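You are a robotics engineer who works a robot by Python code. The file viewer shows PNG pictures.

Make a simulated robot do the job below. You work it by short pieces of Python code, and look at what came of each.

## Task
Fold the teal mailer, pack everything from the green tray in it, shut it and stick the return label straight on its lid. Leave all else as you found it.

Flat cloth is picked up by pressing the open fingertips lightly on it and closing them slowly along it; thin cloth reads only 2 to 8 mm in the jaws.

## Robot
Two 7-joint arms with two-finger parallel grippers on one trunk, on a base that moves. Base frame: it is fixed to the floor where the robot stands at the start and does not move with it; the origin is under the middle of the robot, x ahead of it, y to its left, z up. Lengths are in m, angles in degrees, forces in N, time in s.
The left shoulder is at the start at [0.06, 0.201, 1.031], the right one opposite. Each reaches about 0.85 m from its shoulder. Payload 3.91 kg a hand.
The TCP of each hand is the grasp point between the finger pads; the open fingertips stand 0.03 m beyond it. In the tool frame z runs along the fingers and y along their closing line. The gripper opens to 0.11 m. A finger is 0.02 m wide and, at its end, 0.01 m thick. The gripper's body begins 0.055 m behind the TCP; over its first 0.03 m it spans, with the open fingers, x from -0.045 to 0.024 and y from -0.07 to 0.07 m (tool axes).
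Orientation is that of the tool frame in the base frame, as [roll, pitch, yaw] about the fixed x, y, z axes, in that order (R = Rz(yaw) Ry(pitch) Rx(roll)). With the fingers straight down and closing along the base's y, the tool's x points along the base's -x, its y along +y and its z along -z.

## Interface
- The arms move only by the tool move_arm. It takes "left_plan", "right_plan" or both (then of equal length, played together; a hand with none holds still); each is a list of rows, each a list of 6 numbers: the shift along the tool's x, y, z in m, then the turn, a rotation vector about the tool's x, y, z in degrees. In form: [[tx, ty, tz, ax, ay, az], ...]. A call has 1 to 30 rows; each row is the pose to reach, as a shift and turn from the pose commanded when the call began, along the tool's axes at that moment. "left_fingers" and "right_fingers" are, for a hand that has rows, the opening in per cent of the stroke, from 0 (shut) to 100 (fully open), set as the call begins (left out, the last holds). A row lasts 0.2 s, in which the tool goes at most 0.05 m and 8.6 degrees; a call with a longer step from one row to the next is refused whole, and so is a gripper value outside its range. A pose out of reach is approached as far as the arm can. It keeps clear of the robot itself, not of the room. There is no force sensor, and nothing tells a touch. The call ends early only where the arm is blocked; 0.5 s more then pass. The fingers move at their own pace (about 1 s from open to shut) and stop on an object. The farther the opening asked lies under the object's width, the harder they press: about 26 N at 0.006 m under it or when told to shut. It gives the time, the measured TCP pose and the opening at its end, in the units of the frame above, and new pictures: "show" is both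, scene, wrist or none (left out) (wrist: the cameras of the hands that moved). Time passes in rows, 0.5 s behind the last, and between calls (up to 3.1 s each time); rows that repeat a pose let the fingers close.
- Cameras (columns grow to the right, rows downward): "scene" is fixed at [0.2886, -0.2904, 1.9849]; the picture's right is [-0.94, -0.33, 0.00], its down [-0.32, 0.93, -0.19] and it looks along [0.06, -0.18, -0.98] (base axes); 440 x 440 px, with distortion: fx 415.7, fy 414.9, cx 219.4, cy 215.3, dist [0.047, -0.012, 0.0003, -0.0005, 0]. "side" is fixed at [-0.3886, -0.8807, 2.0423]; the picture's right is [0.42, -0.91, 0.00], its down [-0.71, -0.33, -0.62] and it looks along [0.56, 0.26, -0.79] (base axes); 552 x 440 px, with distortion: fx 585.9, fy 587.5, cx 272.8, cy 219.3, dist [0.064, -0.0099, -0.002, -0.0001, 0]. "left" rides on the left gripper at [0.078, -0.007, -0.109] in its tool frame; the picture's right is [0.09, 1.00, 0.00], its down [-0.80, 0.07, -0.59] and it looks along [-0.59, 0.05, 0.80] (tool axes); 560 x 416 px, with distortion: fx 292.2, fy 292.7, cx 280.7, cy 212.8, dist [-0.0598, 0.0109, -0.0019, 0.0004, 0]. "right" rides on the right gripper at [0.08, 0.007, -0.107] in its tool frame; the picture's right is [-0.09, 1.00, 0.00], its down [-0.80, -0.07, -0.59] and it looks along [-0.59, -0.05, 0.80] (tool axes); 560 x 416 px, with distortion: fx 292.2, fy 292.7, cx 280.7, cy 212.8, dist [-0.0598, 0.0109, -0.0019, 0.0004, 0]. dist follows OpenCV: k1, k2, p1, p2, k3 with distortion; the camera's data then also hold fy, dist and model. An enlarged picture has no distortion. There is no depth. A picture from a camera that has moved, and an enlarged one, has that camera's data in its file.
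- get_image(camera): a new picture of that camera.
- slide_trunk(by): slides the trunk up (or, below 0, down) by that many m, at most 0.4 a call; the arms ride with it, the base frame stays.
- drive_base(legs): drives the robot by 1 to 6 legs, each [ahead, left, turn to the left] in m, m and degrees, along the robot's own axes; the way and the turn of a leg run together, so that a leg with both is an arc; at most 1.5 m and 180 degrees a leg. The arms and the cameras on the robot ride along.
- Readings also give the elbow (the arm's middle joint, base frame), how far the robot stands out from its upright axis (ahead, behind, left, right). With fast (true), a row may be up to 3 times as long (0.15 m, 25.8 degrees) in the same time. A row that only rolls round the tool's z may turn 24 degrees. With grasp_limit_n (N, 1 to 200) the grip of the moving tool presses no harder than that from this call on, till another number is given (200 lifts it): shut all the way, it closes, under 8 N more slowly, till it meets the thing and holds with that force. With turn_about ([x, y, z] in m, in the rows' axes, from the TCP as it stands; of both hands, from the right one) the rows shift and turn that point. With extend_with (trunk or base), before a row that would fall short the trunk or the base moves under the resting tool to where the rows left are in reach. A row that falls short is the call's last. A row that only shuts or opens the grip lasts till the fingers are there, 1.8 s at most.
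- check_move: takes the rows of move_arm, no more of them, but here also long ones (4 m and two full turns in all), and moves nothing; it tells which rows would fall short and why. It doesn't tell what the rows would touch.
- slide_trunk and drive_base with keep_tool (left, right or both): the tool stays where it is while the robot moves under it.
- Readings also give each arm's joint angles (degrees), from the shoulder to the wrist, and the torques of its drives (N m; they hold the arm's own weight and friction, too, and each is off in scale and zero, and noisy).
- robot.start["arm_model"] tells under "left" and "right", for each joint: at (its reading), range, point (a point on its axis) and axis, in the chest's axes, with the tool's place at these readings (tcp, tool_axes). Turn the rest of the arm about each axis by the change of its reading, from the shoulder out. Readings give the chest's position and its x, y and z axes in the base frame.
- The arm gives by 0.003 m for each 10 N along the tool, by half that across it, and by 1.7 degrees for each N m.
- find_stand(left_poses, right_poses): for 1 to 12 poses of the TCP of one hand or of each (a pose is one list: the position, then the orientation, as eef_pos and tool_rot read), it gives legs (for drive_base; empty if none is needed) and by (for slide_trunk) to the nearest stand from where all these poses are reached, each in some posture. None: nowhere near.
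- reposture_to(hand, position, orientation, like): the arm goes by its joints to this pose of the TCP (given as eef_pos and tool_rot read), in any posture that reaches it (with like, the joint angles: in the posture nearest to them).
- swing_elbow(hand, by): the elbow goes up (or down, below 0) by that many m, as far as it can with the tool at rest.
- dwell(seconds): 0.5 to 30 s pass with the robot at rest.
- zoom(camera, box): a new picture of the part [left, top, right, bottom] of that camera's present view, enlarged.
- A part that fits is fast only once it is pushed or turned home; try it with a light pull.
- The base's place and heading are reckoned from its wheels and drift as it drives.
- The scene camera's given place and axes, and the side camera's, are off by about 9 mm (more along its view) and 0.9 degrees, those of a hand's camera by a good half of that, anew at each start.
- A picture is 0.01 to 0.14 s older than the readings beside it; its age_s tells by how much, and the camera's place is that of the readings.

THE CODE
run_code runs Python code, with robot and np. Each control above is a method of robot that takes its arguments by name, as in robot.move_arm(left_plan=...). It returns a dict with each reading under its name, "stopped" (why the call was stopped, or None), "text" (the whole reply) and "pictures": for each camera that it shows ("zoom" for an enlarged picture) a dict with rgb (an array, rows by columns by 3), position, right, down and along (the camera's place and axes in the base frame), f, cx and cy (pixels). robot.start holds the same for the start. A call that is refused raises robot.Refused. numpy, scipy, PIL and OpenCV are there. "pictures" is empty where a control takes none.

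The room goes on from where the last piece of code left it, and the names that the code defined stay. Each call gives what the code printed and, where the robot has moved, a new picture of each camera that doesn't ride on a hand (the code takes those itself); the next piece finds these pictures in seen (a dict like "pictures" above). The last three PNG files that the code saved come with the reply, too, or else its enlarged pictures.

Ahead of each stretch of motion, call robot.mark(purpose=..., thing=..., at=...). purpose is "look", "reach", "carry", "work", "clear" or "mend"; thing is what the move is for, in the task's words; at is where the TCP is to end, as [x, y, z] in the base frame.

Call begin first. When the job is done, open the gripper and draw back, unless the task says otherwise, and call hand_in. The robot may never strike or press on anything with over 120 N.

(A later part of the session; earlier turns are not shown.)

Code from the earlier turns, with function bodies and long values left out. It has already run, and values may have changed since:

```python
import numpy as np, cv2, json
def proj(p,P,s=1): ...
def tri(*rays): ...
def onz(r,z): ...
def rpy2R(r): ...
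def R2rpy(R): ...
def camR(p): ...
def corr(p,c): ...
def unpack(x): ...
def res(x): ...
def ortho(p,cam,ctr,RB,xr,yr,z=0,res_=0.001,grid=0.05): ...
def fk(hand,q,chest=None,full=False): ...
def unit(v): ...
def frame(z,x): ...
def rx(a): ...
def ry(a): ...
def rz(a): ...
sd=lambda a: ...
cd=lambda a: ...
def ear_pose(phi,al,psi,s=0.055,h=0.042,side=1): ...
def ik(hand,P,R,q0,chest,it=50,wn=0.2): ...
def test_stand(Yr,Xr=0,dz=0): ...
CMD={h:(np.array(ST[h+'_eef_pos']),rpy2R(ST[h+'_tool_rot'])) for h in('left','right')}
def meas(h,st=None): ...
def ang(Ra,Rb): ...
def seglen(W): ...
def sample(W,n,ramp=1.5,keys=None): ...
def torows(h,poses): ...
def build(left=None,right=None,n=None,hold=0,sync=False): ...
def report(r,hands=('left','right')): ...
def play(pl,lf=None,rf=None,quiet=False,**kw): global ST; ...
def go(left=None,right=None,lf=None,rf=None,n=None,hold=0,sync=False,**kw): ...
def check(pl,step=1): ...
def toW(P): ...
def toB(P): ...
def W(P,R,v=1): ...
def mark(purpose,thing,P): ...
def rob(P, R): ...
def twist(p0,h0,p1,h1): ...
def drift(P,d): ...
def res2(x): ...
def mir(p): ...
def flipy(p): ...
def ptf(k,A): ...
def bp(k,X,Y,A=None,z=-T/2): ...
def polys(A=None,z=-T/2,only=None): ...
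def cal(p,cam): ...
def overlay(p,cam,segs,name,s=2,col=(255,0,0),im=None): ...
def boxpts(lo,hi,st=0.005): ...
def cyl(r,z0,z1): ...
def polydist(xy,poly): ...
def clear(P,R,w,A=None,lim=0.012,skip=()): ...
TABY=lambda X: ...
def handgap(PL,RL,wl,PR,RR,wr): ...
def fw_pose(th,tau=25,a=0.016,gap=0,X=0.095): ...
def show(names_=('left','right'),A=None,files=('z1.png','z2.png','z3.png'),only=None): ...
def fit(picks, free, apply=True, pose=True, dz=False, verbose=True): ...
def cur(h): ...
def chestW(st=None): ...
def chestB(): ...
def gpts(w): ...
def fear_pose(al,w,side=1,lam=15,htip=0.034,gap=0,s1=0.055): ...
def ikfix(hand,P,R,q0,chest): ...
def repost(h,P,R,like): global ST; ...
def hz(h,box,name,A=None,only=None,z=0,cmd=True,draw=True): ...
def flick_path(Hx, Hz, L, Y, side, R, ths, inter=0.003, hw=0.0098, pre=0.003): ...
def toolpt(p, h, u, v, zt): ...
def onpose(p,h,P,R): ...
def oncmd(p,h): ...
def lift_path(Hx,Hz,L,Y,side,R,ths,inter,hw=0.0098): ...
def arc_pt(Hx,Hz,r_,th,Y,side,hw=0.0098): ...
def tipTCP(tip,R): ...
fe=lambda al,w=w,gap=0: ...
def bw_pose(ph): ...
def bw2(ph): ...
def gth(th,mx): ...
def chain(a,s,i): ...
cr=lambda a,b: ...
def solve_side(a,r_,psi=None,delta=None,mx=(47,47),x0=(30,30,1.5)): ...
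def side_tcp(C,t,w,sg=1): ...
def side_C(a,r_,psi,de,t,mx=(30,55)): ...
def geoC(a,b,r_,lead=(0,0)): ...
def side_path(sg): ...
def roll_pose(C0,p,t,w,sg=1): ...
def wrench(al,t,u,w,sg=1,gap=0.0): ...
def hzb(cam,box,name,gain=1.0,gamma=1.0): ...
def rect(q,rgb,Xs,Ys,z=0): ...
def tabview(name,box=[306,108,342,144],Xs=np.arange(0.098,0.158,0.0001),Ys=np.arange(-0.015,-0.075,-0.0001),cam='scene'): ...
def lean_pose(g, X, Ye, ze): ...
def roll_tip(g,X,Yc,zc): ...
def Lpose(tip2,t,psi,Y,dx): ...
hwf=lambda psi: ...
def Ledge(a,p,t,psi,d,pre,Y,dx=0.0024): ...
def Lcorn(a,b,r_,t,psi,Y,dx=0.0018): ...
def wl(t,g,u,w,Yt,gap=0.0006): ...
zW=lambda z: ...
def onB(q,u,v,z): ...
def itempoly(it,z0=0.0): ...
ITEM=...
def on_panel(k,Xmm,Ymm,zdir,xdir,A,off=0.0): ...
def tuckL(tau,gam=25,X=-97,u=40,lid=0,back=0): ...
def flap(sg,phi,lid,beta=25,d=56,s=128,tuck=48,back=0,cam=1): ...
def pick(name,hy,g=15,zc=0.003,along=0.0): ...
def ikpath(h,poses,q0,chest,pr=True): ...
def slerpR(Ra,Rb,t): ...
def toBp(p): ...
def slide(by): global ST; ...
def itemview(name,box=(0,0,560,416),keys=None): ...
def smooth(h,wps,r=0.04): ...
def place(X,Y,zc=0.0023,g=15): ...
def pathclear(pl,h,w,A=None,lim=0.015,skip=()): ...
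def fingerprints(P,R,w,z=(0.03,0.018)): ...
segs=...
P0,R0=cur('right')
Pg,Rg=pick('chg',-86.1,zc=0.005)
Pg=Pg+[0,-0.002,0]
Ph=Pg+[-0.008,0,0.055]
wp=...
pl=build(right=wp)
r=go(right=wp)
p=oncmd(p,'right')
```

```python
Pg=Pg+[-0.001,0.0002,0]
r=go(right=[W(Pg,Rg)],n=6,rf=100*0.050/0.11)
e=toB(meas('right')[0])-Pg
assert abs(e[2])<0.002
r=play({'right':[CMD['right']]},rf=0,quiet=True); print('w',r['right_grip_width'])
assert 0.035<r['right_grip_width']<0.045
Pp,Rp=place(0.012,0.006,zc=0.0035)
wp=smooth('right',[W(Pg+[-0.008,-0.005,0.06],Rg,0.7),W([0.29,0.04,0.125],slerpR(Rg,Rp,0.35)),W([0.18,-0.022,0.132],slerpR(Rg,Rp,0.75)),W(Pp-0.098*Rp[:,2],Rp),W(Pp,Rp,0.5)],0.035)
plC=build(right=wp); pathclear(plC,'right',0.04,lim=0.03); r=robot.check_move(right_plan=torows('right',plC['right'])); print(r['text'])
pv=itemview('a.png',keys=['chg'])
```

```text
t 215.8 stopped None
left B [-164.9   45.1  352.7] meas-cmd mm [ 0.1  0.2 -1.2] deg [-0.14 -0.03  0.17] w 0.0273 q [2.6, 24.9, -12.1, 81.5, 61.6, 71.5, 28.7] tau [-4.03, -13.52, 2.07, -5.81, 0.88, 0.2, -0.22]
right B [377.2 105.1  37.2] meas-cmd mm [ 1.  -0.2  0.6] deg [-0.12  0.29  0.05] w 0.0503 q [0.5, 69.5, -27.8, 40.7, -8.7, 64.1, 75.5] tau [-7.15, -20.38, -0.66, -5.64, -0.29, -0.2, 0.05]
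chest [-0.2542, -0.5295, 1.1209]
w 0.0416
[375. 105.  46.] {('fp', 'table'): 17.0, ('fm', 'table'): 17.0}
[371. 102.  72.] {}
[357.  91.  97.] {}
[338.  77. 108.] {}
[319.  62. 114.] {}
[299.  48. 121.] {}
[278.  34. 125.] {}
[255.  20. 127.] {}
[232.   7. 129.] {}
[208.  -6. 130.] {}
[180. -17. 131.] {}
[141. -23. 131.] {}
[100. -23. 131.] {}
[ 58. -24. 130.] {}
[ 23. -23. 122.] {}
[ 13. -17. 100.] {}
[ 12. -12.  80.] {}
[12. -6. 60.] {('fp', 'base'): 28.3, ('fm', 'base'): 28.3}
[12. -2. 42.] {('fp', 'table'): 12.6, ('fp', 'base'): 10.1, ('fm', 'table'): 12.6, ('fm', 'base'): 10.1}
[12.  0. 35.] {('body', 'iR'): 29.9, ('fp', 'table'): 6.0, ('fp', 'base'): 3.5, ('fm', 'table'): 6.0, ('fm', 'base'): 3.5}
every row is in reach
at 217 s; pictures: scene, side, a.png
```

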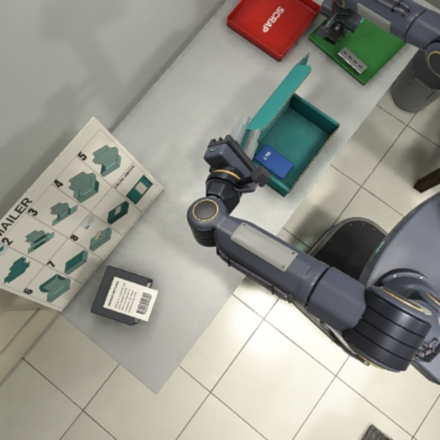

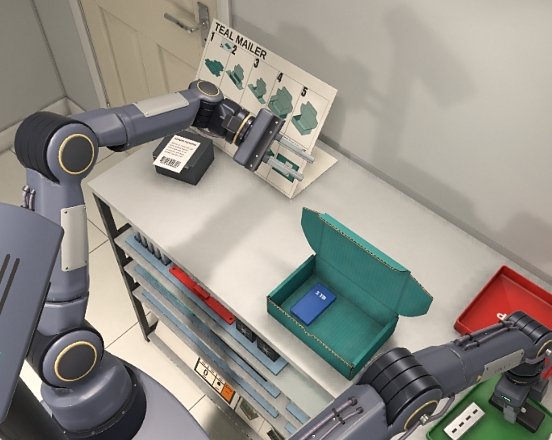

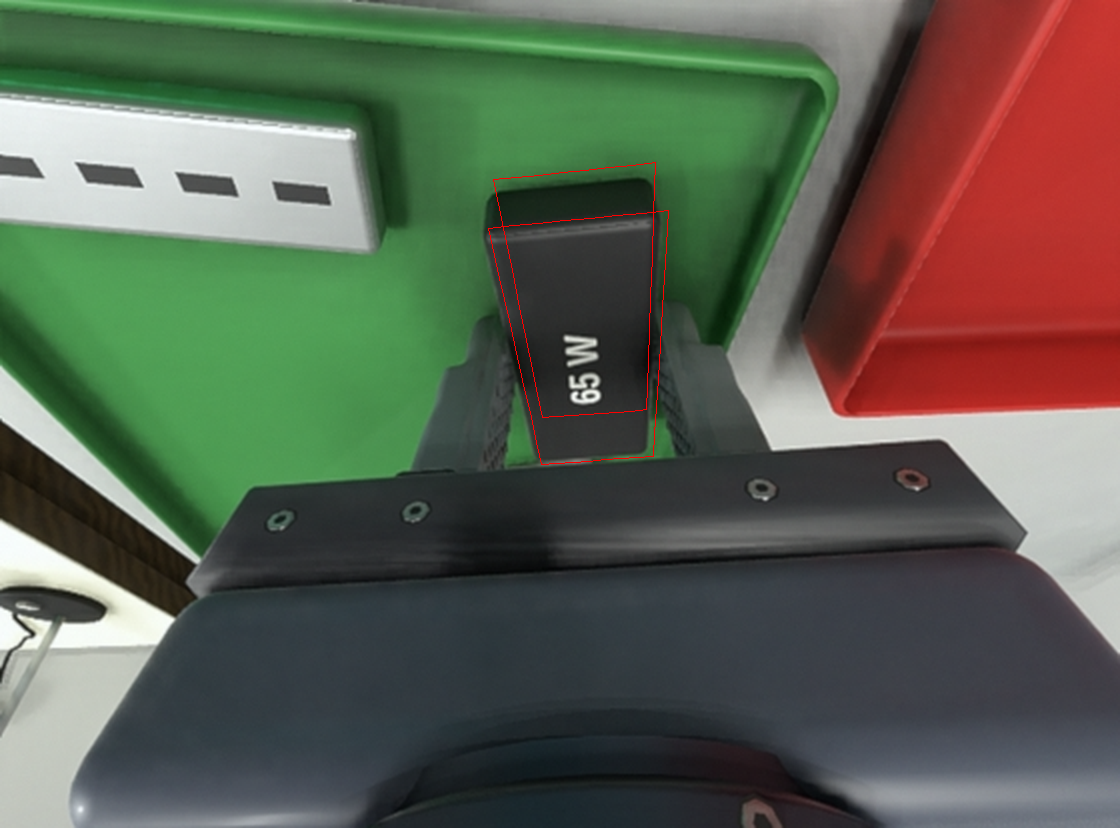

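```python
Pp,Rp=place(0.0115,0.006,zc=0.0035)
wp=smooth('right',[W(Pg+[-0.008,-0.005,0.06],Rg,0.7),W([0.29,0.04,0.125],slerpR(Rg,Rp,0.35)),W([0.18,-0.022,0.132],slerpR(Rg,Rp,0.75)),W(Pp-0.098*Rp[:,2],Rp),W(Pp,Rp,0.5)],0.035)
mark('carry','65 W charger',toW(Pp))
r=go(right=wp)
ITEM['chg'].update(c=(0.0115,0.008),yaw=90,H=0.0205,W=0.0416)
pv=itemview('b.png',keys=['drv','chg'])
e=toB(meas('right')[0])-Pp
assert abs(e[2])<0.004 and 0.035<r['right_grip_width']<0.045
mark('clear','65 W charger',CMD['right'][0])
r=play({'right':[CMD['right']]},rf=100*0.050/0.11,quiet=True); print(r['right_grip_width'])
P0,R0=cur('right')
Pg,Rg=pick('hub',-8.1,zc=0.0042); Pg=Pg+[0.002,0,0]; Ph=Pg-0.055*Rg[:,2]
wp=smooth('right',[W(P0-0.098*R0[:,2],R0,0.8),W([0.21,-0.018,0.13],slerpR(R0,Rg,0.7)),W(Ph,Rg)],0.035)
mark('reach','USB hub in the green tray',toW(Pg))
r=go(right=wp)
p=robot.zoom(camera='right',box=[180,20,400,185])['pictures']['zoom']; p=oncmd(p,'right'); pv=p
overlay(p,'right',fingerprints(Pg,Rg,0.040)+itempoly(ITEM['hub'],0.001),'a.png');
```

```text
t 222.2 stopped None
left B [-164.8   43.9  353. ] meas-cmd mm [ 0.2 -1.  -0.9] deg [-0.14 -0.03  0.17] w 0.0273 q [2.6, 25.0, -12.1, 81.4, 61.6, 71.5, 28.7] tau [-4.11, -13.39, 2.13, -5.94, 0.88, 0.2, -0.18]
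right B [10.2  0.6 36.2] meas-cmd mm [-1.3  0.3  1.1] deg [-0.    0.   -0.03] w 0.0416 q [-30.1, 57.2, -10.0, 88.6, -29.2, 31.6, 42.7] tau [-5.54, -16.7, 1.28, -4.57, -0.16, -0.32, 0.03]
chest [-0.2529, -0.5291, 1.1203]
0.0505
t 226.6 stopped None
left B [-164.6   44.2  353.5] meas-cmd mm [ 0.4 -0.7 -0.4] deg [-0.14 -0.03  0.17] w 0.0273 q [2.6, 25.1, -12.1, 81.4, 61.6, 71.5, 28.6] tau [-4.14, -13.47, 2.12, -5.84, 0.89, 0.23, -0.21]
right B [324.8  -8.3  88.6] meas-cmd mm [-0.1 -1.  -0.3] deg [-0.11 -0.08  0.45] w 0.0505 q [6.4, 36.5, -6.8, 91.1, -22.6, 35.2, 6.1] tau [-5.01, -15.1, 1.69, -4.46, -0.09, -0.35, 0.06]
chest [-0.255, -0.5309, 1.1207]
at 227 s; pictures: scene, side, b.png, a.png
```

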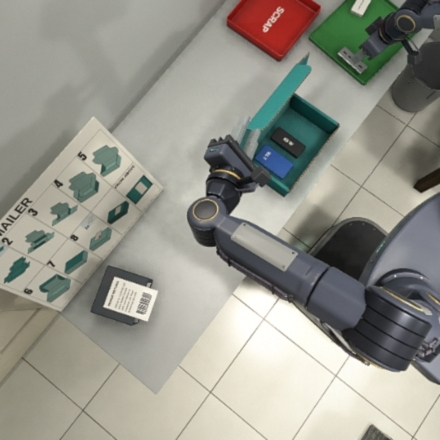

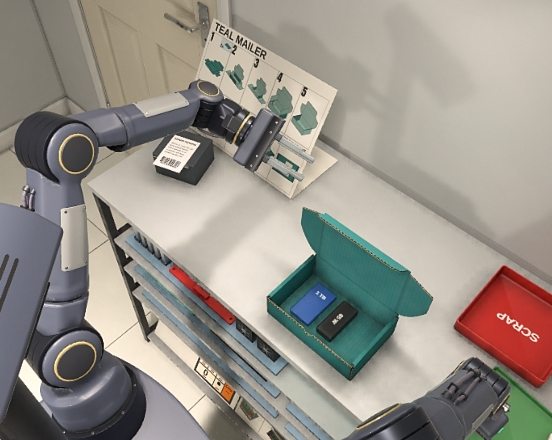

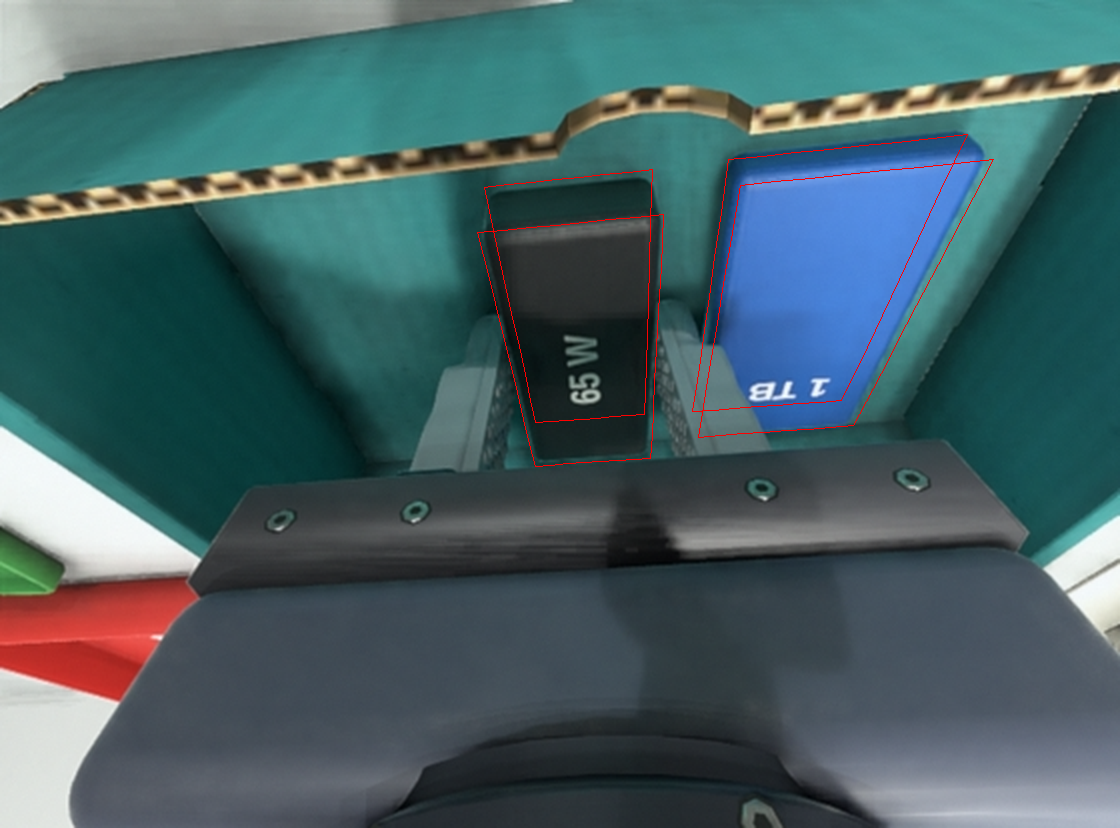

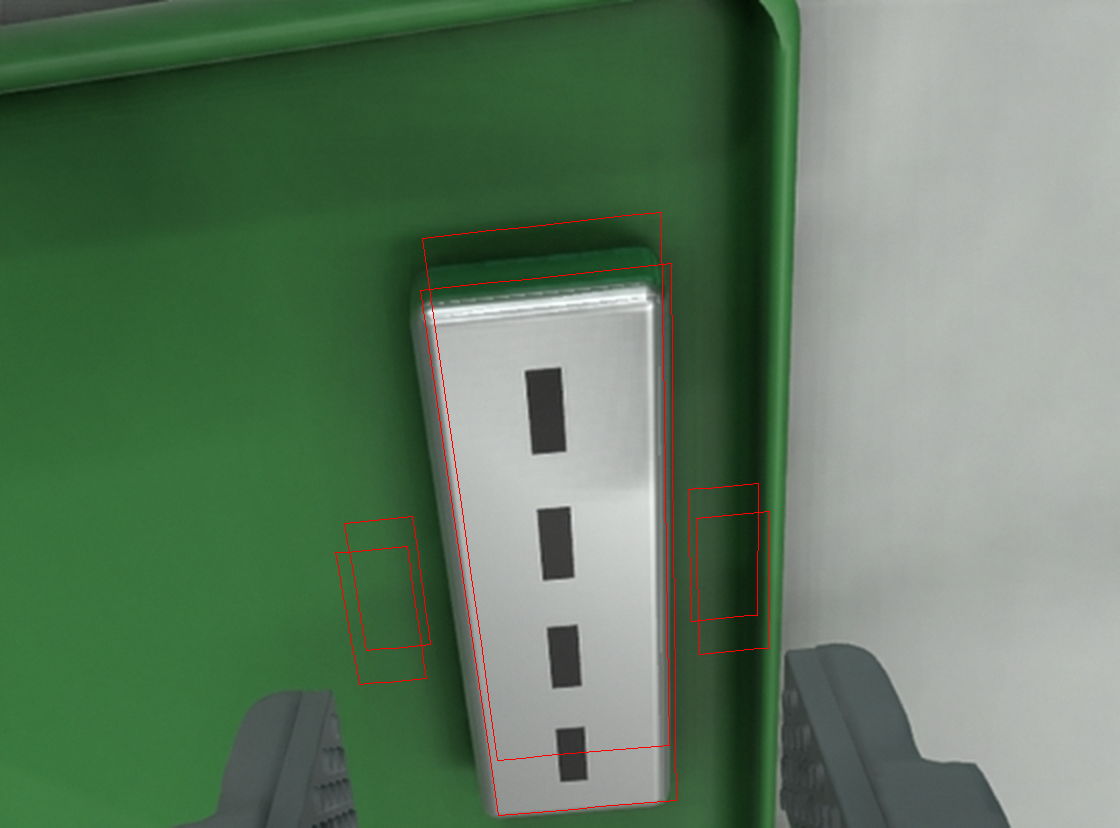

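```python
Pg=Pg+rz(-8.1)@np.array([0.0019,0.002,0])
r=go(right=[W(Pg,Rg)],n=7,rf=100*0.040/0.11)
e=toB(meas('right')[0])-Pg
pv=itemview('b.png',keys=['hub'])
assert abs(e[2])<0.002
r=play({'right':[CMD['right']]},rf=0,quiet=True); print('w',r['right_grip_width'])
assert 0.025<r['right_grip_width']<0.036
Pp,Rp=place(0.069,0.008,zc=0.0027)
wp=smooth('right',[W(Pg+[0,-0.003,0.06],Rg,0.7),W([0.2,-0.02,0.132],slerpR(Rg,Rp,0.6)),W(Pp-0.1*Rp[:,2],Rp),W(Pp,Rp,0.5)],0.03)
plC=build(right=wp); pathclear(plC,'right',0.031,lim=0.02); r=robot.check_move(right_plan=torows('right',plC['right'])); print(r['text'])
pv=itemview('a.png',keys=['hub'])
```

```text
t 228.5 stopped None
left B [-164.6   44.   353.6] meas-cmd mm [ 0.4 -0.8 -0.3] deg [-0.14 -0.03  0.17] w 0.0273 q [2.6, 25.0, -12.1, 81.5, 61.6, 71.5, 28.6] tau [-4.05, -13.61, 2.16, -5.85, 0.88, 0.25, -0.19]
right B [328.9   8.7  35.6] meas-cmd mm [-0.2  0.2 -0.2] deg [-0.21 -0.07 -0.25] w 0.0405 q [8.4, 44.5, -7.4, 87.4, -22.7, 30.4, 6.2] tau [-4.98, -15.62, 2.0, -4.85, 0.01, -0.41, -0.02]
chest [-0.255, -0.5309, 1.1207]
w 0.031
[329.   8.  45.] {('fp', 'table'): 16.4, ('fm', 'table'): 16.4}
[328.   7.  72.] {}
[311.   2. 100.] {}
[272.  -6. 112.] {}
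[233. -14. 123.] {}
[193. -19. 131.] {}
[151. -21. 132.] {}
[110. -23. 131.] {}
[ 75. -21. 122.] {}
[ 69. -15.  99.] {('fm', 'eFR'): 19.7, ('fm', 'sR'): 15.0, ('fm', 'iR'): 13.8}
[ 69. -10.  79.] {('fm', 'eBR'): 17.3, ('fm', 'eFR'): 16.0, ('fm', 'oR'): 17.6, ('fm', 'sR'): 11.9, ('fm', 'iR'): 10.8}
[69. -4. 59.] {('fm', 'eBR'): 14.3, ('fm', 'eFR'): 14.3, ('fm', 'oR'): 17.6, ('fm', 'sR'): 11.9, ('fm', 'iR'): 10.8}
[69.  0. 41.] {('body', 'sR'): 19.0, ('fp', 'table'): 11.9, ('fp', 'base'): 9.4, ('fm', 'table'): 11.9, ('fm', 'base'): 9.4, ('fm', 'eBR'): 14.3, ('fm', 'eFR'): 14.3, ('fm', 'oR'): 17.6, ('fm', 'sR'): 11.9, ('fm', 'iR'): 10.8}
[69.  2. 34.] {('body', 'eFR'): 16.7, ('body', 'oR'): 14.2, ('body', 'sR'): 12.3, ('body', 'iR'): 13.5, ('fp', 'table'): 5.2, ('fp', 'base'): 2.7, ('fm', 'table'): 5.2, ('fm', 'base'): 2.7, ('fm', 'eBR'): 14.3, ('fm', 'eFR'): 14.3, ('fm', 'oR'): 17.6, ('fm', 'sR'): 11.9, ('fm', 'iR'): 10.8}
every row is in reach
at 229 s; pictures: scene, side, b.png, a.png
```

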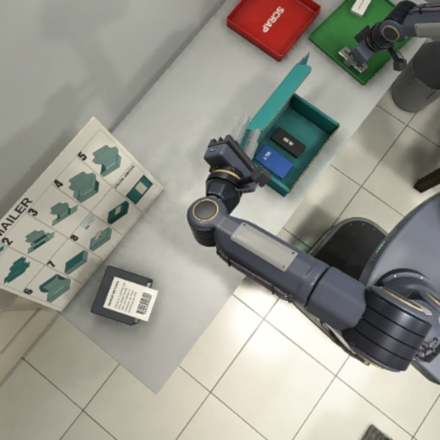

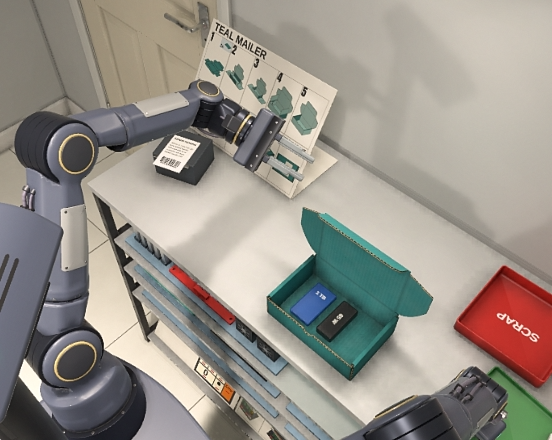

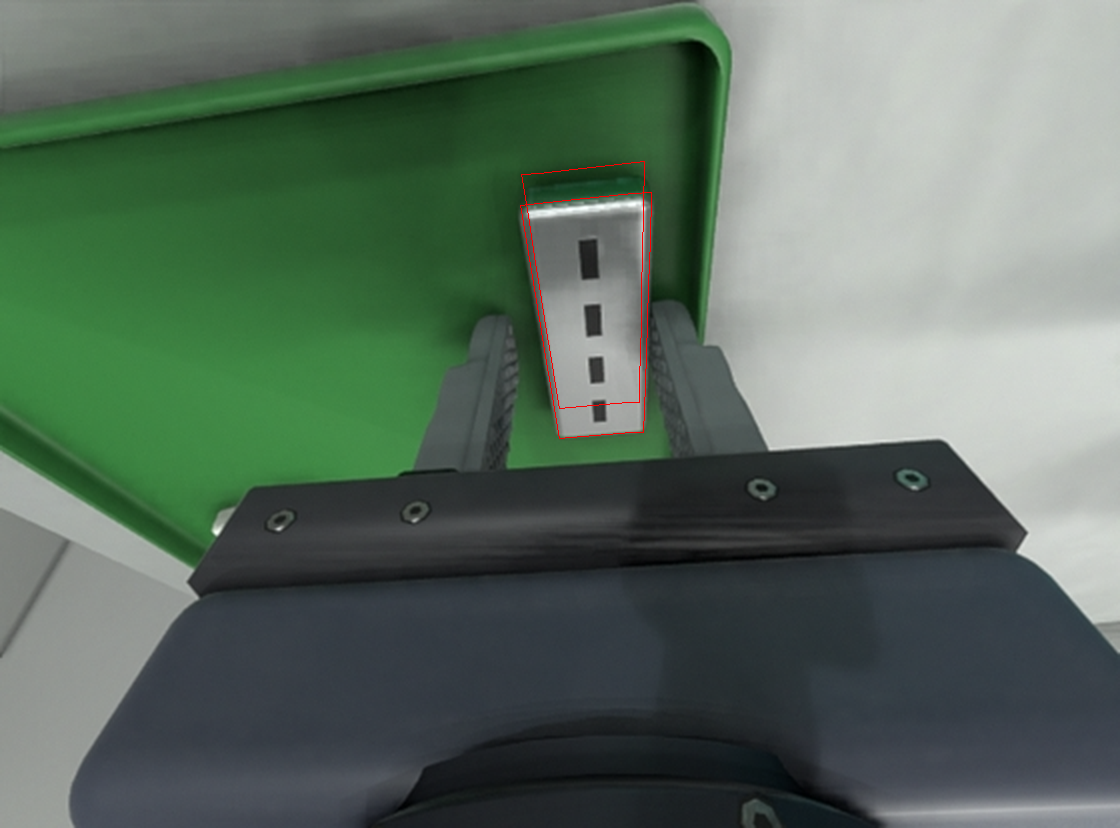

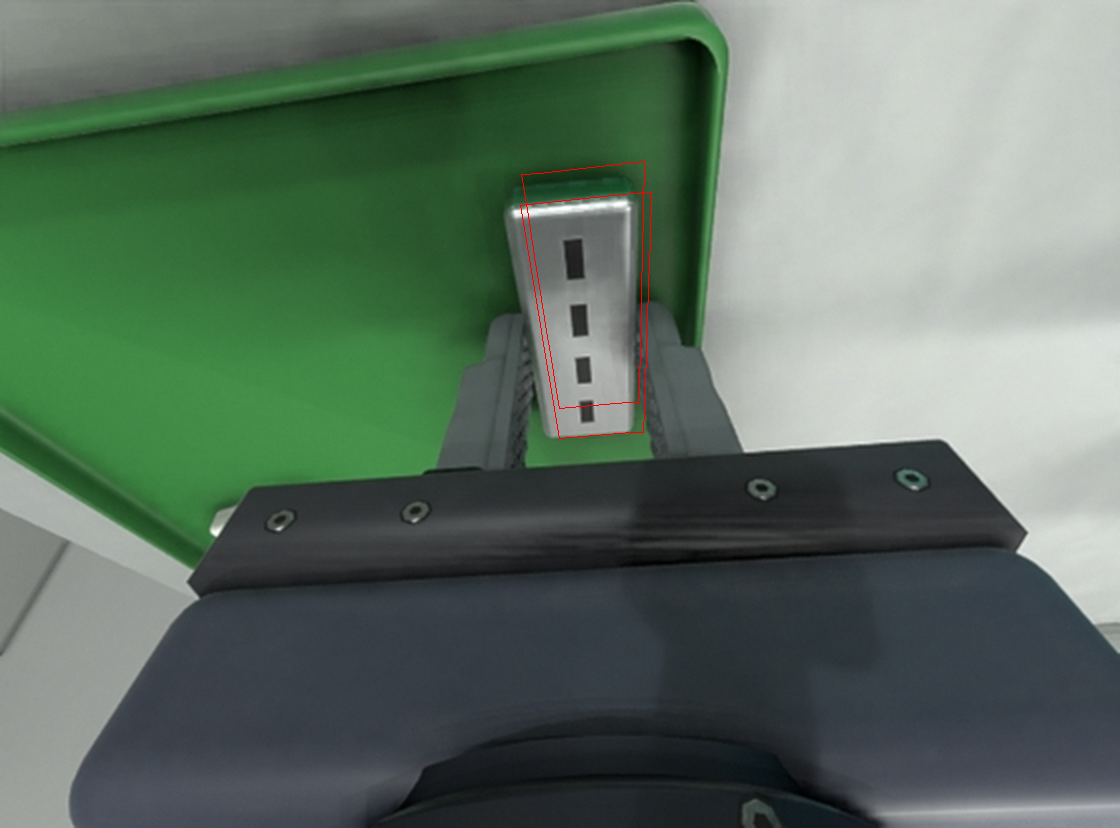

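```python
wp=smooth('right',[W(Pg+[0,-0.003,0.06],Rg,0.7),W([0.2,-0.022,0.138],slerpR(Rg,Rp,0.6)),W(Pp-0.108*Rp[:,2],Rp),W(Pp,Rp,0.5)],0.028)
mark('carry','USB hub',toW(Pp))
r=go(right=wp)
ITEM['hub'].update(c=(0.069,0.008),yaw=90,H=0.012,W=0.031,L=0.088)
pv=itemview('b.png',keys=['drv','chg','hub'])
e=toB(meas('right')[0])-Pp
assert abs(e[2])<0.004 and 0.025<r['right_grip_width']<0.036
mark('clear','USB hub',CMD['right'][0])
r=play({'right':[CMD['right']]},rf=100*0.039/0.11,quiet=True); print(r['right_grip_width'])
P0,R0=cur('right')
Pg,Rg=pick('rdr',-81,zc=0.0042); Ph=Pg-0.05*Rg[:,2]
wp=smooth('right',[W(P0-0.11*R0[:,2],R0,0.75),W([0.22,-0.015,0.138],slerpR(R0,Rg,0.33)),W(Ph,Rg)],0.028)
pl=build(right=wp); pathclear(pl,'right',0.039,lim=0.02); r=robot.check_move(right_plan=torows('right',pl['right'])); print(r['text'])
assert 'every row' in r['text']
mark('reach','card reader in the green tray',toW(Pg))
r=play(pl)
p=robot.zoom(camera='right',box=[180,20,400,185])['pictures']['zoom']; p=oncmd(p,'right'); pv=p
overlay(p,'right',fingerprints(Pg,Rg,0.049)+itempoly(ITEM['rdr'],0.001),'a.png');
```

```text
t 232.6 stopped None
left B [-165.7   44.7  353.6] meas-cmd mm [-0.7 -0.1 -0.3] deg [-0.14 -0.03  0.17] w 0.0273 q [2.6, 25.0, -12.1, 81.5, 61.6, 71.5, 28.6] tau [-4.01, -13.73, 2.14, -5.77, 0.9, 0.25, -0.21]
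right B [67.6  2.6 36.3] meas-cmd mm [-1.4  0.4  2. ] deg [-0.1  -0.19 -0.18] w 0.031 q [-23.3, 53.5, -9.6, 92.1, -31.1, 29.3, 37.8] tau [-4.99, -16.08, 1.78, -4.37, -0.07, -0.33, -0.04]
chest [-0.2546, -0.5304, 1.1204]
0.0389
[69. -0. 44.] {('fp', 'table'): 15.0, ('fp', 'base'): 12.5, ('fm', 'table'): 15.0, ('fm', 'base'): 12.5, ('fm', 'eBR'): 10.3, ('fm', 'eFR'): 10.3, ('fm', 'oR'): 13.6, ('fm', 'sR'): 7.9, ('fm', 'iR'): 6.8}
[69. -8. 71.] {('fm', 'eBR'): 12.9, ('fm', 'eFR'): 10.3, ('fm', 'oR'): 13.6, ('fm', 'sR'): 7.9, ('fm', 'iR'): 6.8}
[ 69. -15. 100.] {('fm', 'eFR'): 16.8, ('fm', 'oR'): 16.7, ('fm', 'sR'): 11.1, ('fm', 'iR'): 9.9}
[ 74. -23. 130.] {}
[108. -23. 140.] {}
[149. -20. 139.] {}
[189. -17. 139.] {}
[227. -10. 136.] {}
[261.   3. 129.] {}
[294.  17. 122.] {}
[327.  31. 115.] {}
[359.  46. 107.] {}
[392.  60. 100.] {}
[425.  74.  93.] {}
[455.  87.  86.] {}
[466.  92.  84.] {}
every row is in reach
t 238.6 stopped None
left B [-163.3   44.5  353.7] meas-cmd mm [ 1.7 -0.4 -0.2] deg [-0.14 -0.03  0.17] w 0.0273 q [2.6, 25.0, -12.1, 81.5, 61.6, 71.5, 28.6] tau [-3.99, -13.65, 2.16, -5.81, 0.88, 0.2, -0.22]
right B [465.   91.1  84.7] meas-cmd mm [-1.1 -0.9  0.7] deg [ 0.   -0.   -0.03] w 0.0389 q [9.0, 65.3, -25.4, 33.5, -9.2, 68.8, 61.1] tau [-6.67, -20.64, -0.34, -6.42, -0.24, -0.13, 0.05]
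chest [-0.2541, -0.53, 1.122]
at 239 s; pictures: scene, side, b.png, a.png
```

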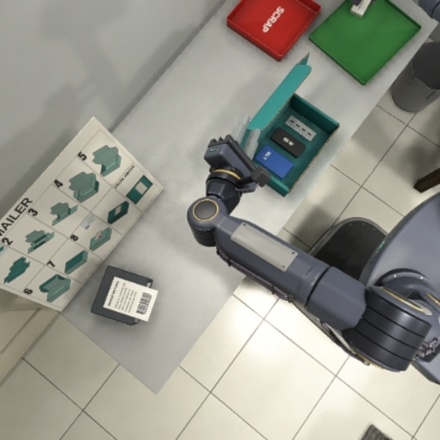

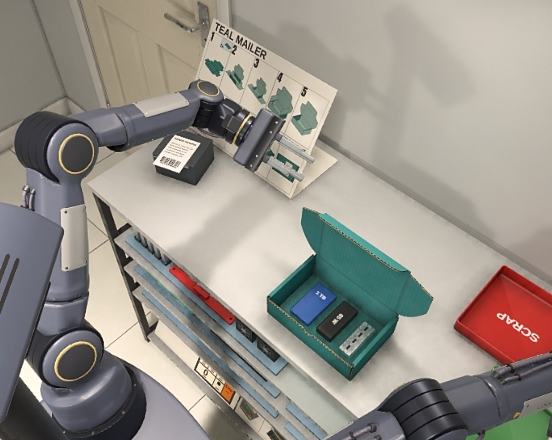

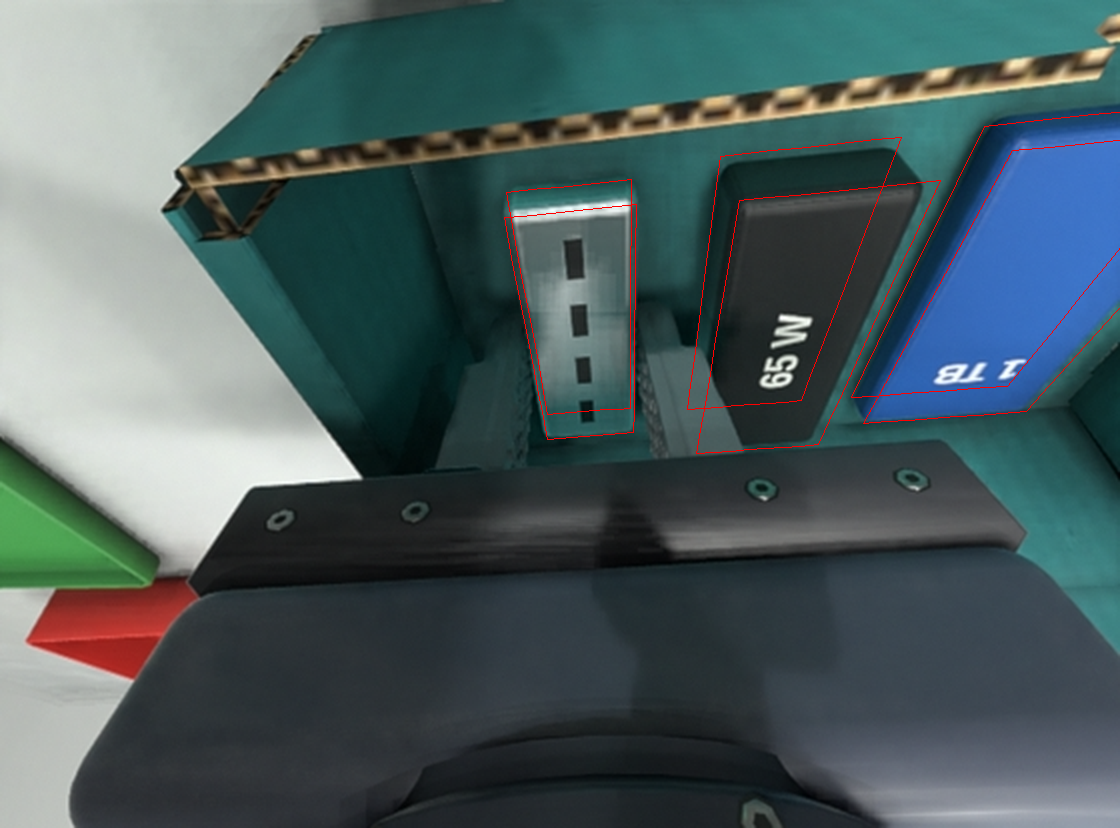

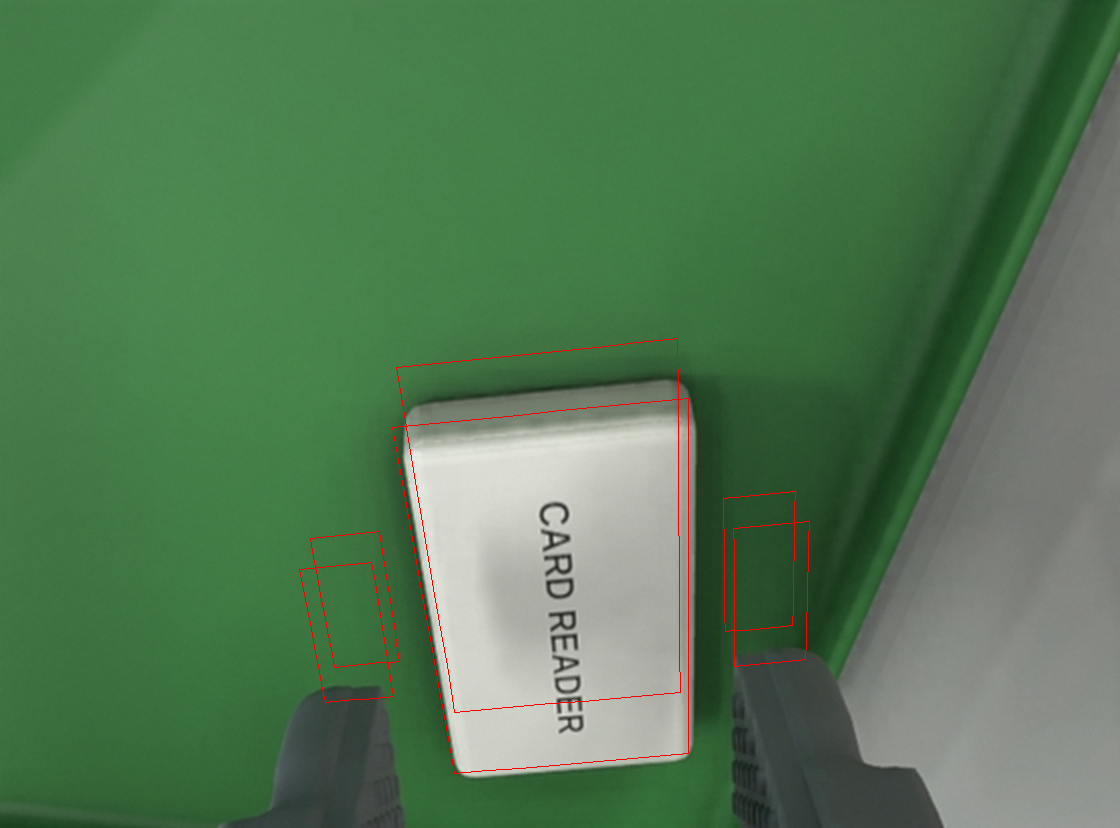

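```python
Pg=Pg+rz(-81)@np.array([-0.0005,0.002,0])
r=go(right=[W(Pg,Rg)],n=7,rf=100*0.049/0.11)
e=toB(meas('right')[0])-Pg
assert abs(e[2])<0.002
r=play({'right':[CMD['right']]},rf=0,quiet=True); print('w',r['right_grip_width'])
assert 0.033<r['right_grip_width']<0.042
Pp,Rp=place(-0.055,0.006,zc=0.016)
wp=smooth('right',[W(Pg+[-0.012,-0.008,0.055],Rg,0.7),W([0.19,-0.02,0.132],slerpR(Rg,Rp,0.75)),W(Pp-0.085*Rp[:,2],Rp),W(Pp,Rp,0.5)],0.035)
plC=build(right=wp); pathclear(plC,'right',0.037,lim=0.02); r=robot.check_move(right_plan=torows('right',plC['right'])); print(r['text'])
assert 'every row' in r['text']
pv=itemview('b.png',keys=['rdr'])
mark('carry','card reader',toW(Pp))
r=play(plC)
ITEM['rdr'].update(c=(-0.055,0.006),yaw=90,H=0.025,L=0.057)
pv=itemview('a.png')
```

```text
t 240.2 stopped None
left B [-163.2   44.4  353.7] meas-cmd mm [ 1.8 -0.5 -0.2] deg [-0.14 -0.03  0.17] w 0.0273 q [2.6, 24.9, -12.1, 81.5, 61.6, 71.5, 28.6] tau [-4.0, -13.89, 2.18, -5.68, 0.89, 0.23, -0.22]
right B [480.4  95.3  35.2] meas-cmd mm [-0.3  0.4 -0.6] deg [-0.11  0.08 -0.05] w 0.0488 q [12.8, 71.3, -24.8, 28.6, -8.6, 66.8, 60.3] tau [-7.19, -21.72, -0.18, -6.18, -0.26, -0.25, 0.04]
chest [-0.2541, -0.5301, 1.122]
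w 0.037
[479.  94.  45.] {('fp', 'table'): 15.9, ('fm', 'table'): 15.9}
[472.  89.  70.] {}
[450.  80.  92.] {}
[417.  67.  98.] {}
[383.  54. 103.] {}
[350.  41. 108.] {}
[317.  29. 113.] {}
[284.  16. 118.] {}
[250.   3. 123.] {}
[216. -10. 128.] {}
[178. -19. 131.] {}
[137. -20. 131.] {}
[ 96. -21. 131.] {}
[ 56. -21. 131.] {}
[ 15. -21. 130.] {}
[-25. -21. 129.] {}
[-51. -17. 113.] {}
[-55. -12.  92.] {}
[-55.  -6.  72.] {}
[-55.  -2.  54.] {}
[-55.   0.  48.] {('fp', 'table'): 18.5, ('fp', 'base'): 16.0, ('fm', 'table'): 18.5, ('fm', 'base'): 16.0}
every row is in reach
t 246.8 stopped None
left B [-165.9   44.4  352.8] meas-cmd mm [-0.9 -0.5 -1.1] deg [-0.14 -0.03  0.17] w 0.0273 q [2.6, 25.1, -12.1, 81.4, 61.6, 71.5, 28.6] tau [-4.12, -13.74, 2.07, -5.73, 0.87, 0.22, -0.21]
right B [-54.3   0.5  47.8] meas-cmd mm [0.7 0.3 0.2] deg [ 0.1  -0.1  -0.05] w 0.037 q [-35.1, 61.1, -7.2, 81.7, -29.6, 37.6, 48.5] tau [-4.73, -17.22, 1.47, -4.7, -0.12, -0.28, -0.01]
chest [-0.2521, -0.5294, 1.1212]
at 247 s; pictures: scene, side, b.png, a.png
```

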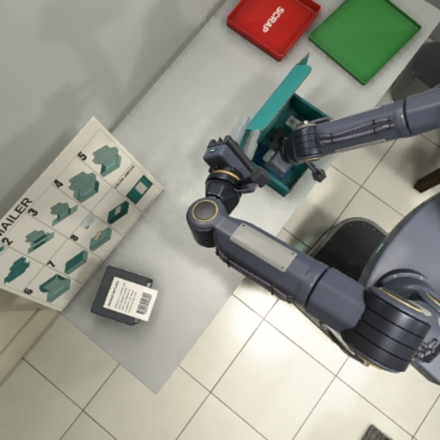

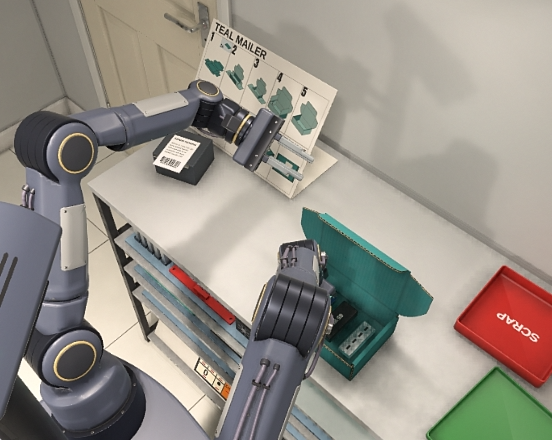

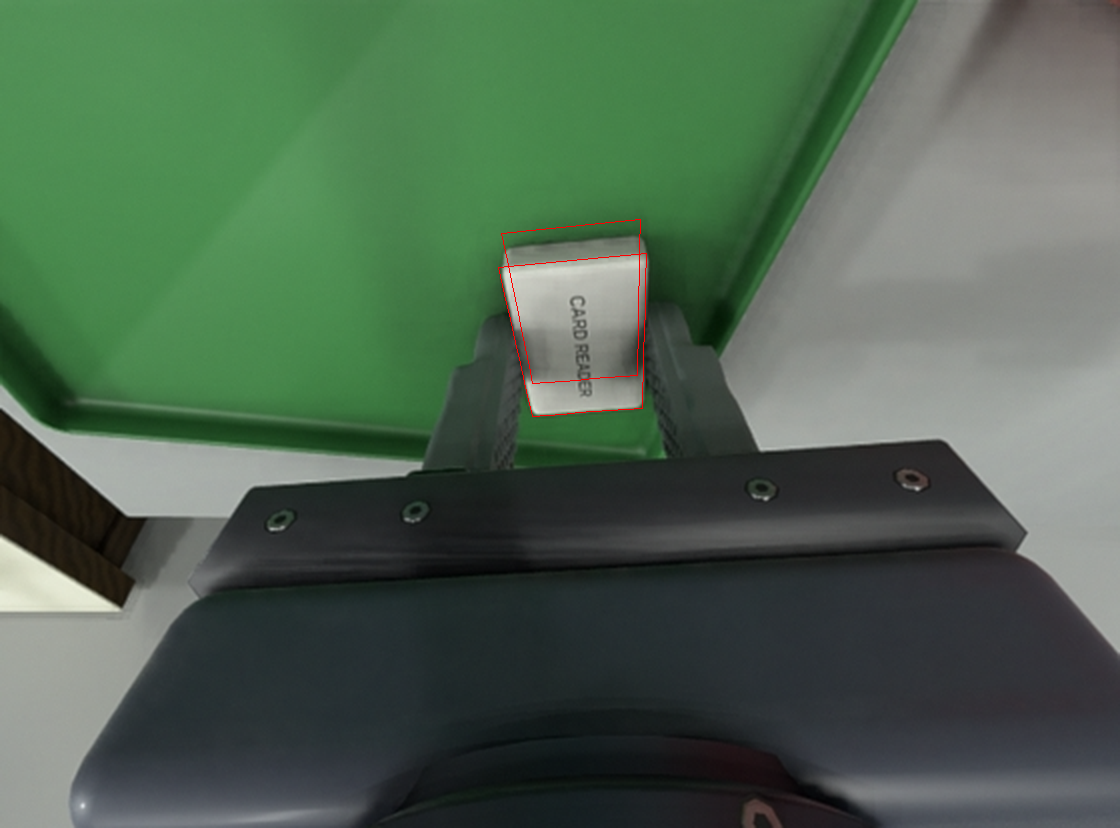

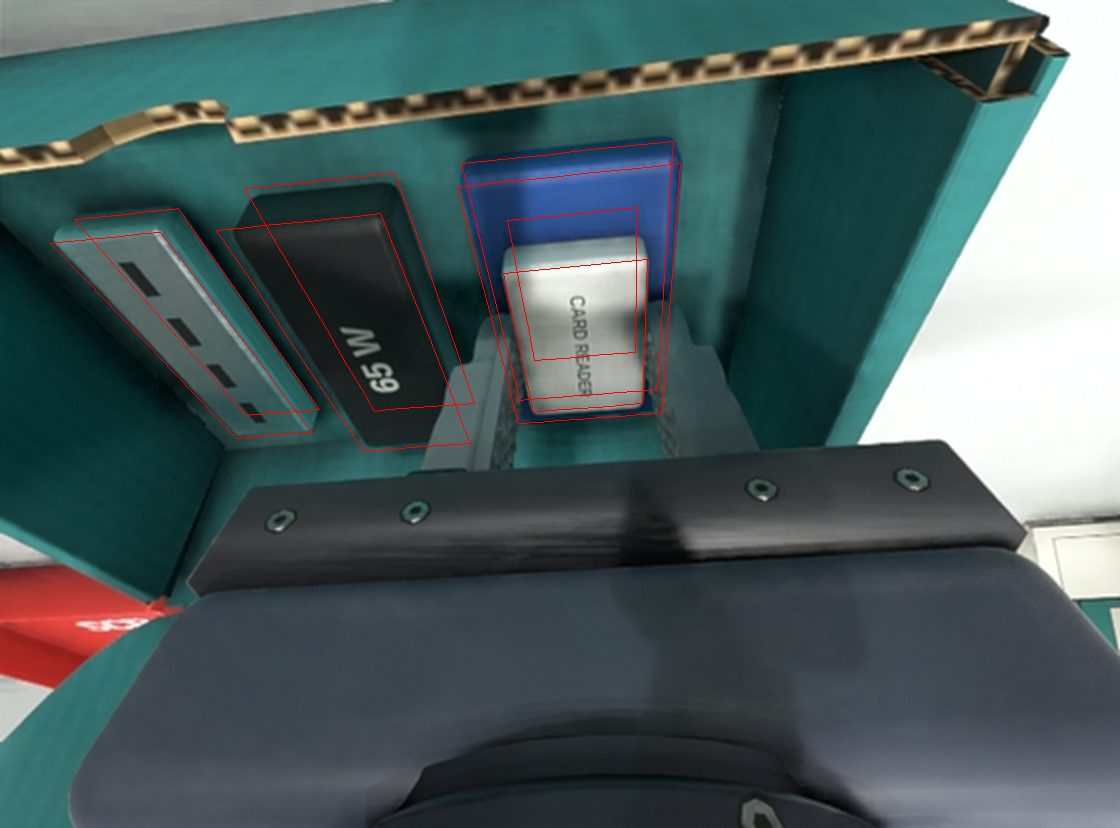

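```python
FB=dict(beta=29,d=57,s=127,tuck=51)
def fl(sg,phi,lid,back=0,dz=0.0):
    P,R,A=flap(sg,phi,lid,back=back,**FB); return P+[0,0,dz],R,A
for ph,l in[(0,2),(45,2),(96,2),(96,52)]:
    P,R,A=fl(1,ph,l); print(ph,l,np.round(P*1000),{k:float(v) for k,v in clear(P,R,0.003,A,lim=0.025,skip=('dR',)).items()},{k:float(v) for k,v in clear(P,R,0.02,A,lim=0.015,skip=('dR',)).items()})
P0,R0=cur('right'); PaR,RaR,_=fl(1,0,2,back=0.042); PgR,RgR,_=fl(1,0,2)
wR=smooth('right',[W(P0-0.08*R0[:,2],R0,0.8),W([0.10,-0.03,0.17],slerpR(R0,RgR,0.25)),W([0.185,0.02,0.238],slerpR(R0,RgR,0.7)),W(PaR,RaR),W(PgR,RgR,0.5)],0.02)
P1,R1=cur('left'); PaL,RaL,_=fl(-1,0,2,back=0.042); PgL,RgL,_=fl(-1,0,2)
wL=smooth('left',[W([-0.19,0.065,0.29],slerpR(R1,RgL,0.6)),W(PaL,RaL),W(PgL,RgL,0.5)],0.02)
plF=build(left=wL,right=wR); print(len(plF['left']))
pathclear(plF,'right',0.047,lim=0.02); pathclear(plF,'left',0.027,lim=0.02)
r=robot.check_move(left_plan=torows('left',plF['left']),right_plan=torows('right',plF['right'])); print(r['text'])
seq=[(0,2),(24,2),(48,2),(72,2),(96,2),(96,10),(96,18),(96,26),(96,34),(96,42),(96,52)]
big={'left':plF['left'][2::3]+[W(*fl(-1,*s)[:2])[:2] for s in seq],'right':plF['right'][2::3]+[W(*fl(1,*s)[:2])[:2] for s in seq]}
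r=robot.check_move(left_plan=torows('left',big['left']),right_plan=torows('right',big['right'])); print(r['text'])
```

```text
0 2 [162.  88. 193.] {} {}
45 2 [145.  47. 196.] {} {}
96 2 [ 99.  31. 197.] {('body', 'tuck'): 6.7, ('fp', 'tuck'): 22.4} {('body', 'tuck'): 6.7}
96 52 [ 99. -51. 112.] {('body', 'tuck'): 6.7, ('fp', 'tuck'): 22.4} {('body', 'tuck'): 6.7}
23
[-55.  -2.  56.] {('fp', 'sL'): 17.9, ('fp', 'iL'): 16.8}
[-55.  -8.  79.] {('fp', 'sL'): 17.9, ('fp', 'iL'): 16.8}
[-55. -15. 104.] {}
[-43. -21. 127.] {}
[-13. -23. 137.] {}
[ 18. -25. 146.] {}
[ 49. -27. 155.] {}
[ 80. -29. 164.] {}
[104. -26. 175.] {}
[118. -19. 184.] {}
[130. -12. 194.] {}
[142.  -5. 204.] {}
[154.   2. 213.] {}
[166.   9. 223.] {}
[177.  17. 232.] {}
[183.  28. 236.] {}
[184.  42. 236.] {}
[184.  56. 234.] {}
[183.  71. 232.] {}
[180.  84. 227.] {}
[172.  89. 211.] {}
[165.  88. 198.] {}
[162.  88. 193.] {}
[-166.   45.  352.] {}
[-168.   47.  347.] {}
[-170.   49.  342.] {}
[-172.   50.  336.] {}
[-174.   52.  331.] {}
[-176.   54.  326.] {}
[-178.   56.  320.] {}
[-180.   57.  315.] {}
[-182.   59.  309.] {}
[-184.   61.  304.] {}
[-186.   63.  298.] {}
[-187.   65.  292.] {}
[-188.   67.  286.] {}
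[-188.   70.  279.] {}
[-188.   73.  272.] {}
[-187.   76.  264.] {}
[-186.   79.  257.] {}
[-185.   82.  249.] {}
[-183.   85.  241.] {}
[-181.   87.  231.] {}
[-175.   89.  217.] {('fp', 'dL'): 12.5, ('fm', 'dL'): 13.3}
[-165.   88.  200.] {('fp', 'dL'): 12.2, ('fm', 'dL'): 12.3}
[-162.   88.  193.] {('fp', 'dL'): 12.2, ('fm', 'dL'): 12.3}
every row is in reach
every row is in reach
at 247 s; pictures: scene, side
```

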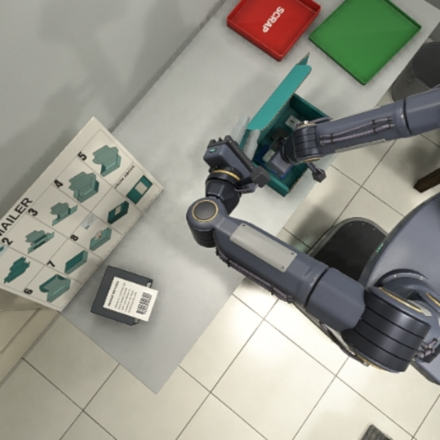

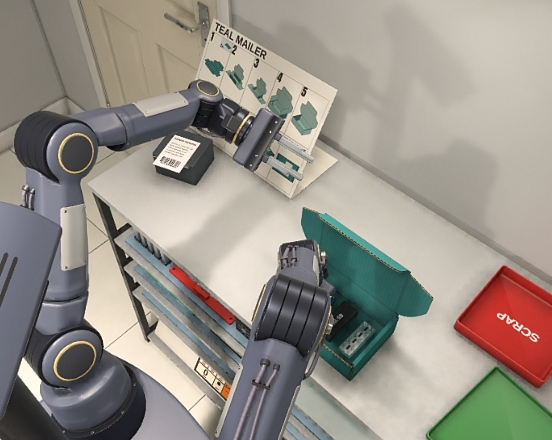

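```python
mark('clear','card reader',CMD['right'][0])
r=play({'right':[CMD['right']]},rf=100*0.046/0.11,quiet=True); print(r['right_grip_width'])
mark('reach','dust flaps of the teal mailer',toW(PgR))
r=play(plF)
p=hz('left',[140,0,420,260],'a.png',only=['tuck','lid','dL','bw','oL'])
p=hz('right',[140,0,420,260],'b.png',only=['tuck','lid','dR','bw','oR'])
p1=hz('side',[250,170,450,380],'c.png')
```

```text
0.0459
t 253.2 stopped None
left B [-162.7   87.1  191.8] meas-cmd mm [-0.7 -0.4 -1.7] deg [-0.06  0.25 -0.02] w 0.0273 q [0.1, 47.5, -5.3, 56.8, 13.1, 77.5, -91.5] tau [-5.48, -18.55, 1.9, -5.54, 0.43, -0.07, -0.26]
right B [162.1  87.7 192.5] meas-cmd mm [ 0.1  0.2 -1. ] deg [-0.32 -0.14  0.21] w 0.0459 q [8.8, 58.9, 28.3, 41.2, -14.8, 87.4, -83.9] tau [-6.35, -19.63, 3.72, -4.32, 0.59, -0.14, 0.05]
chest [-0.2528, -0.5304, 1.1197]
at 253 s; pictures: scene, side, a.png, b.png, c.png
```

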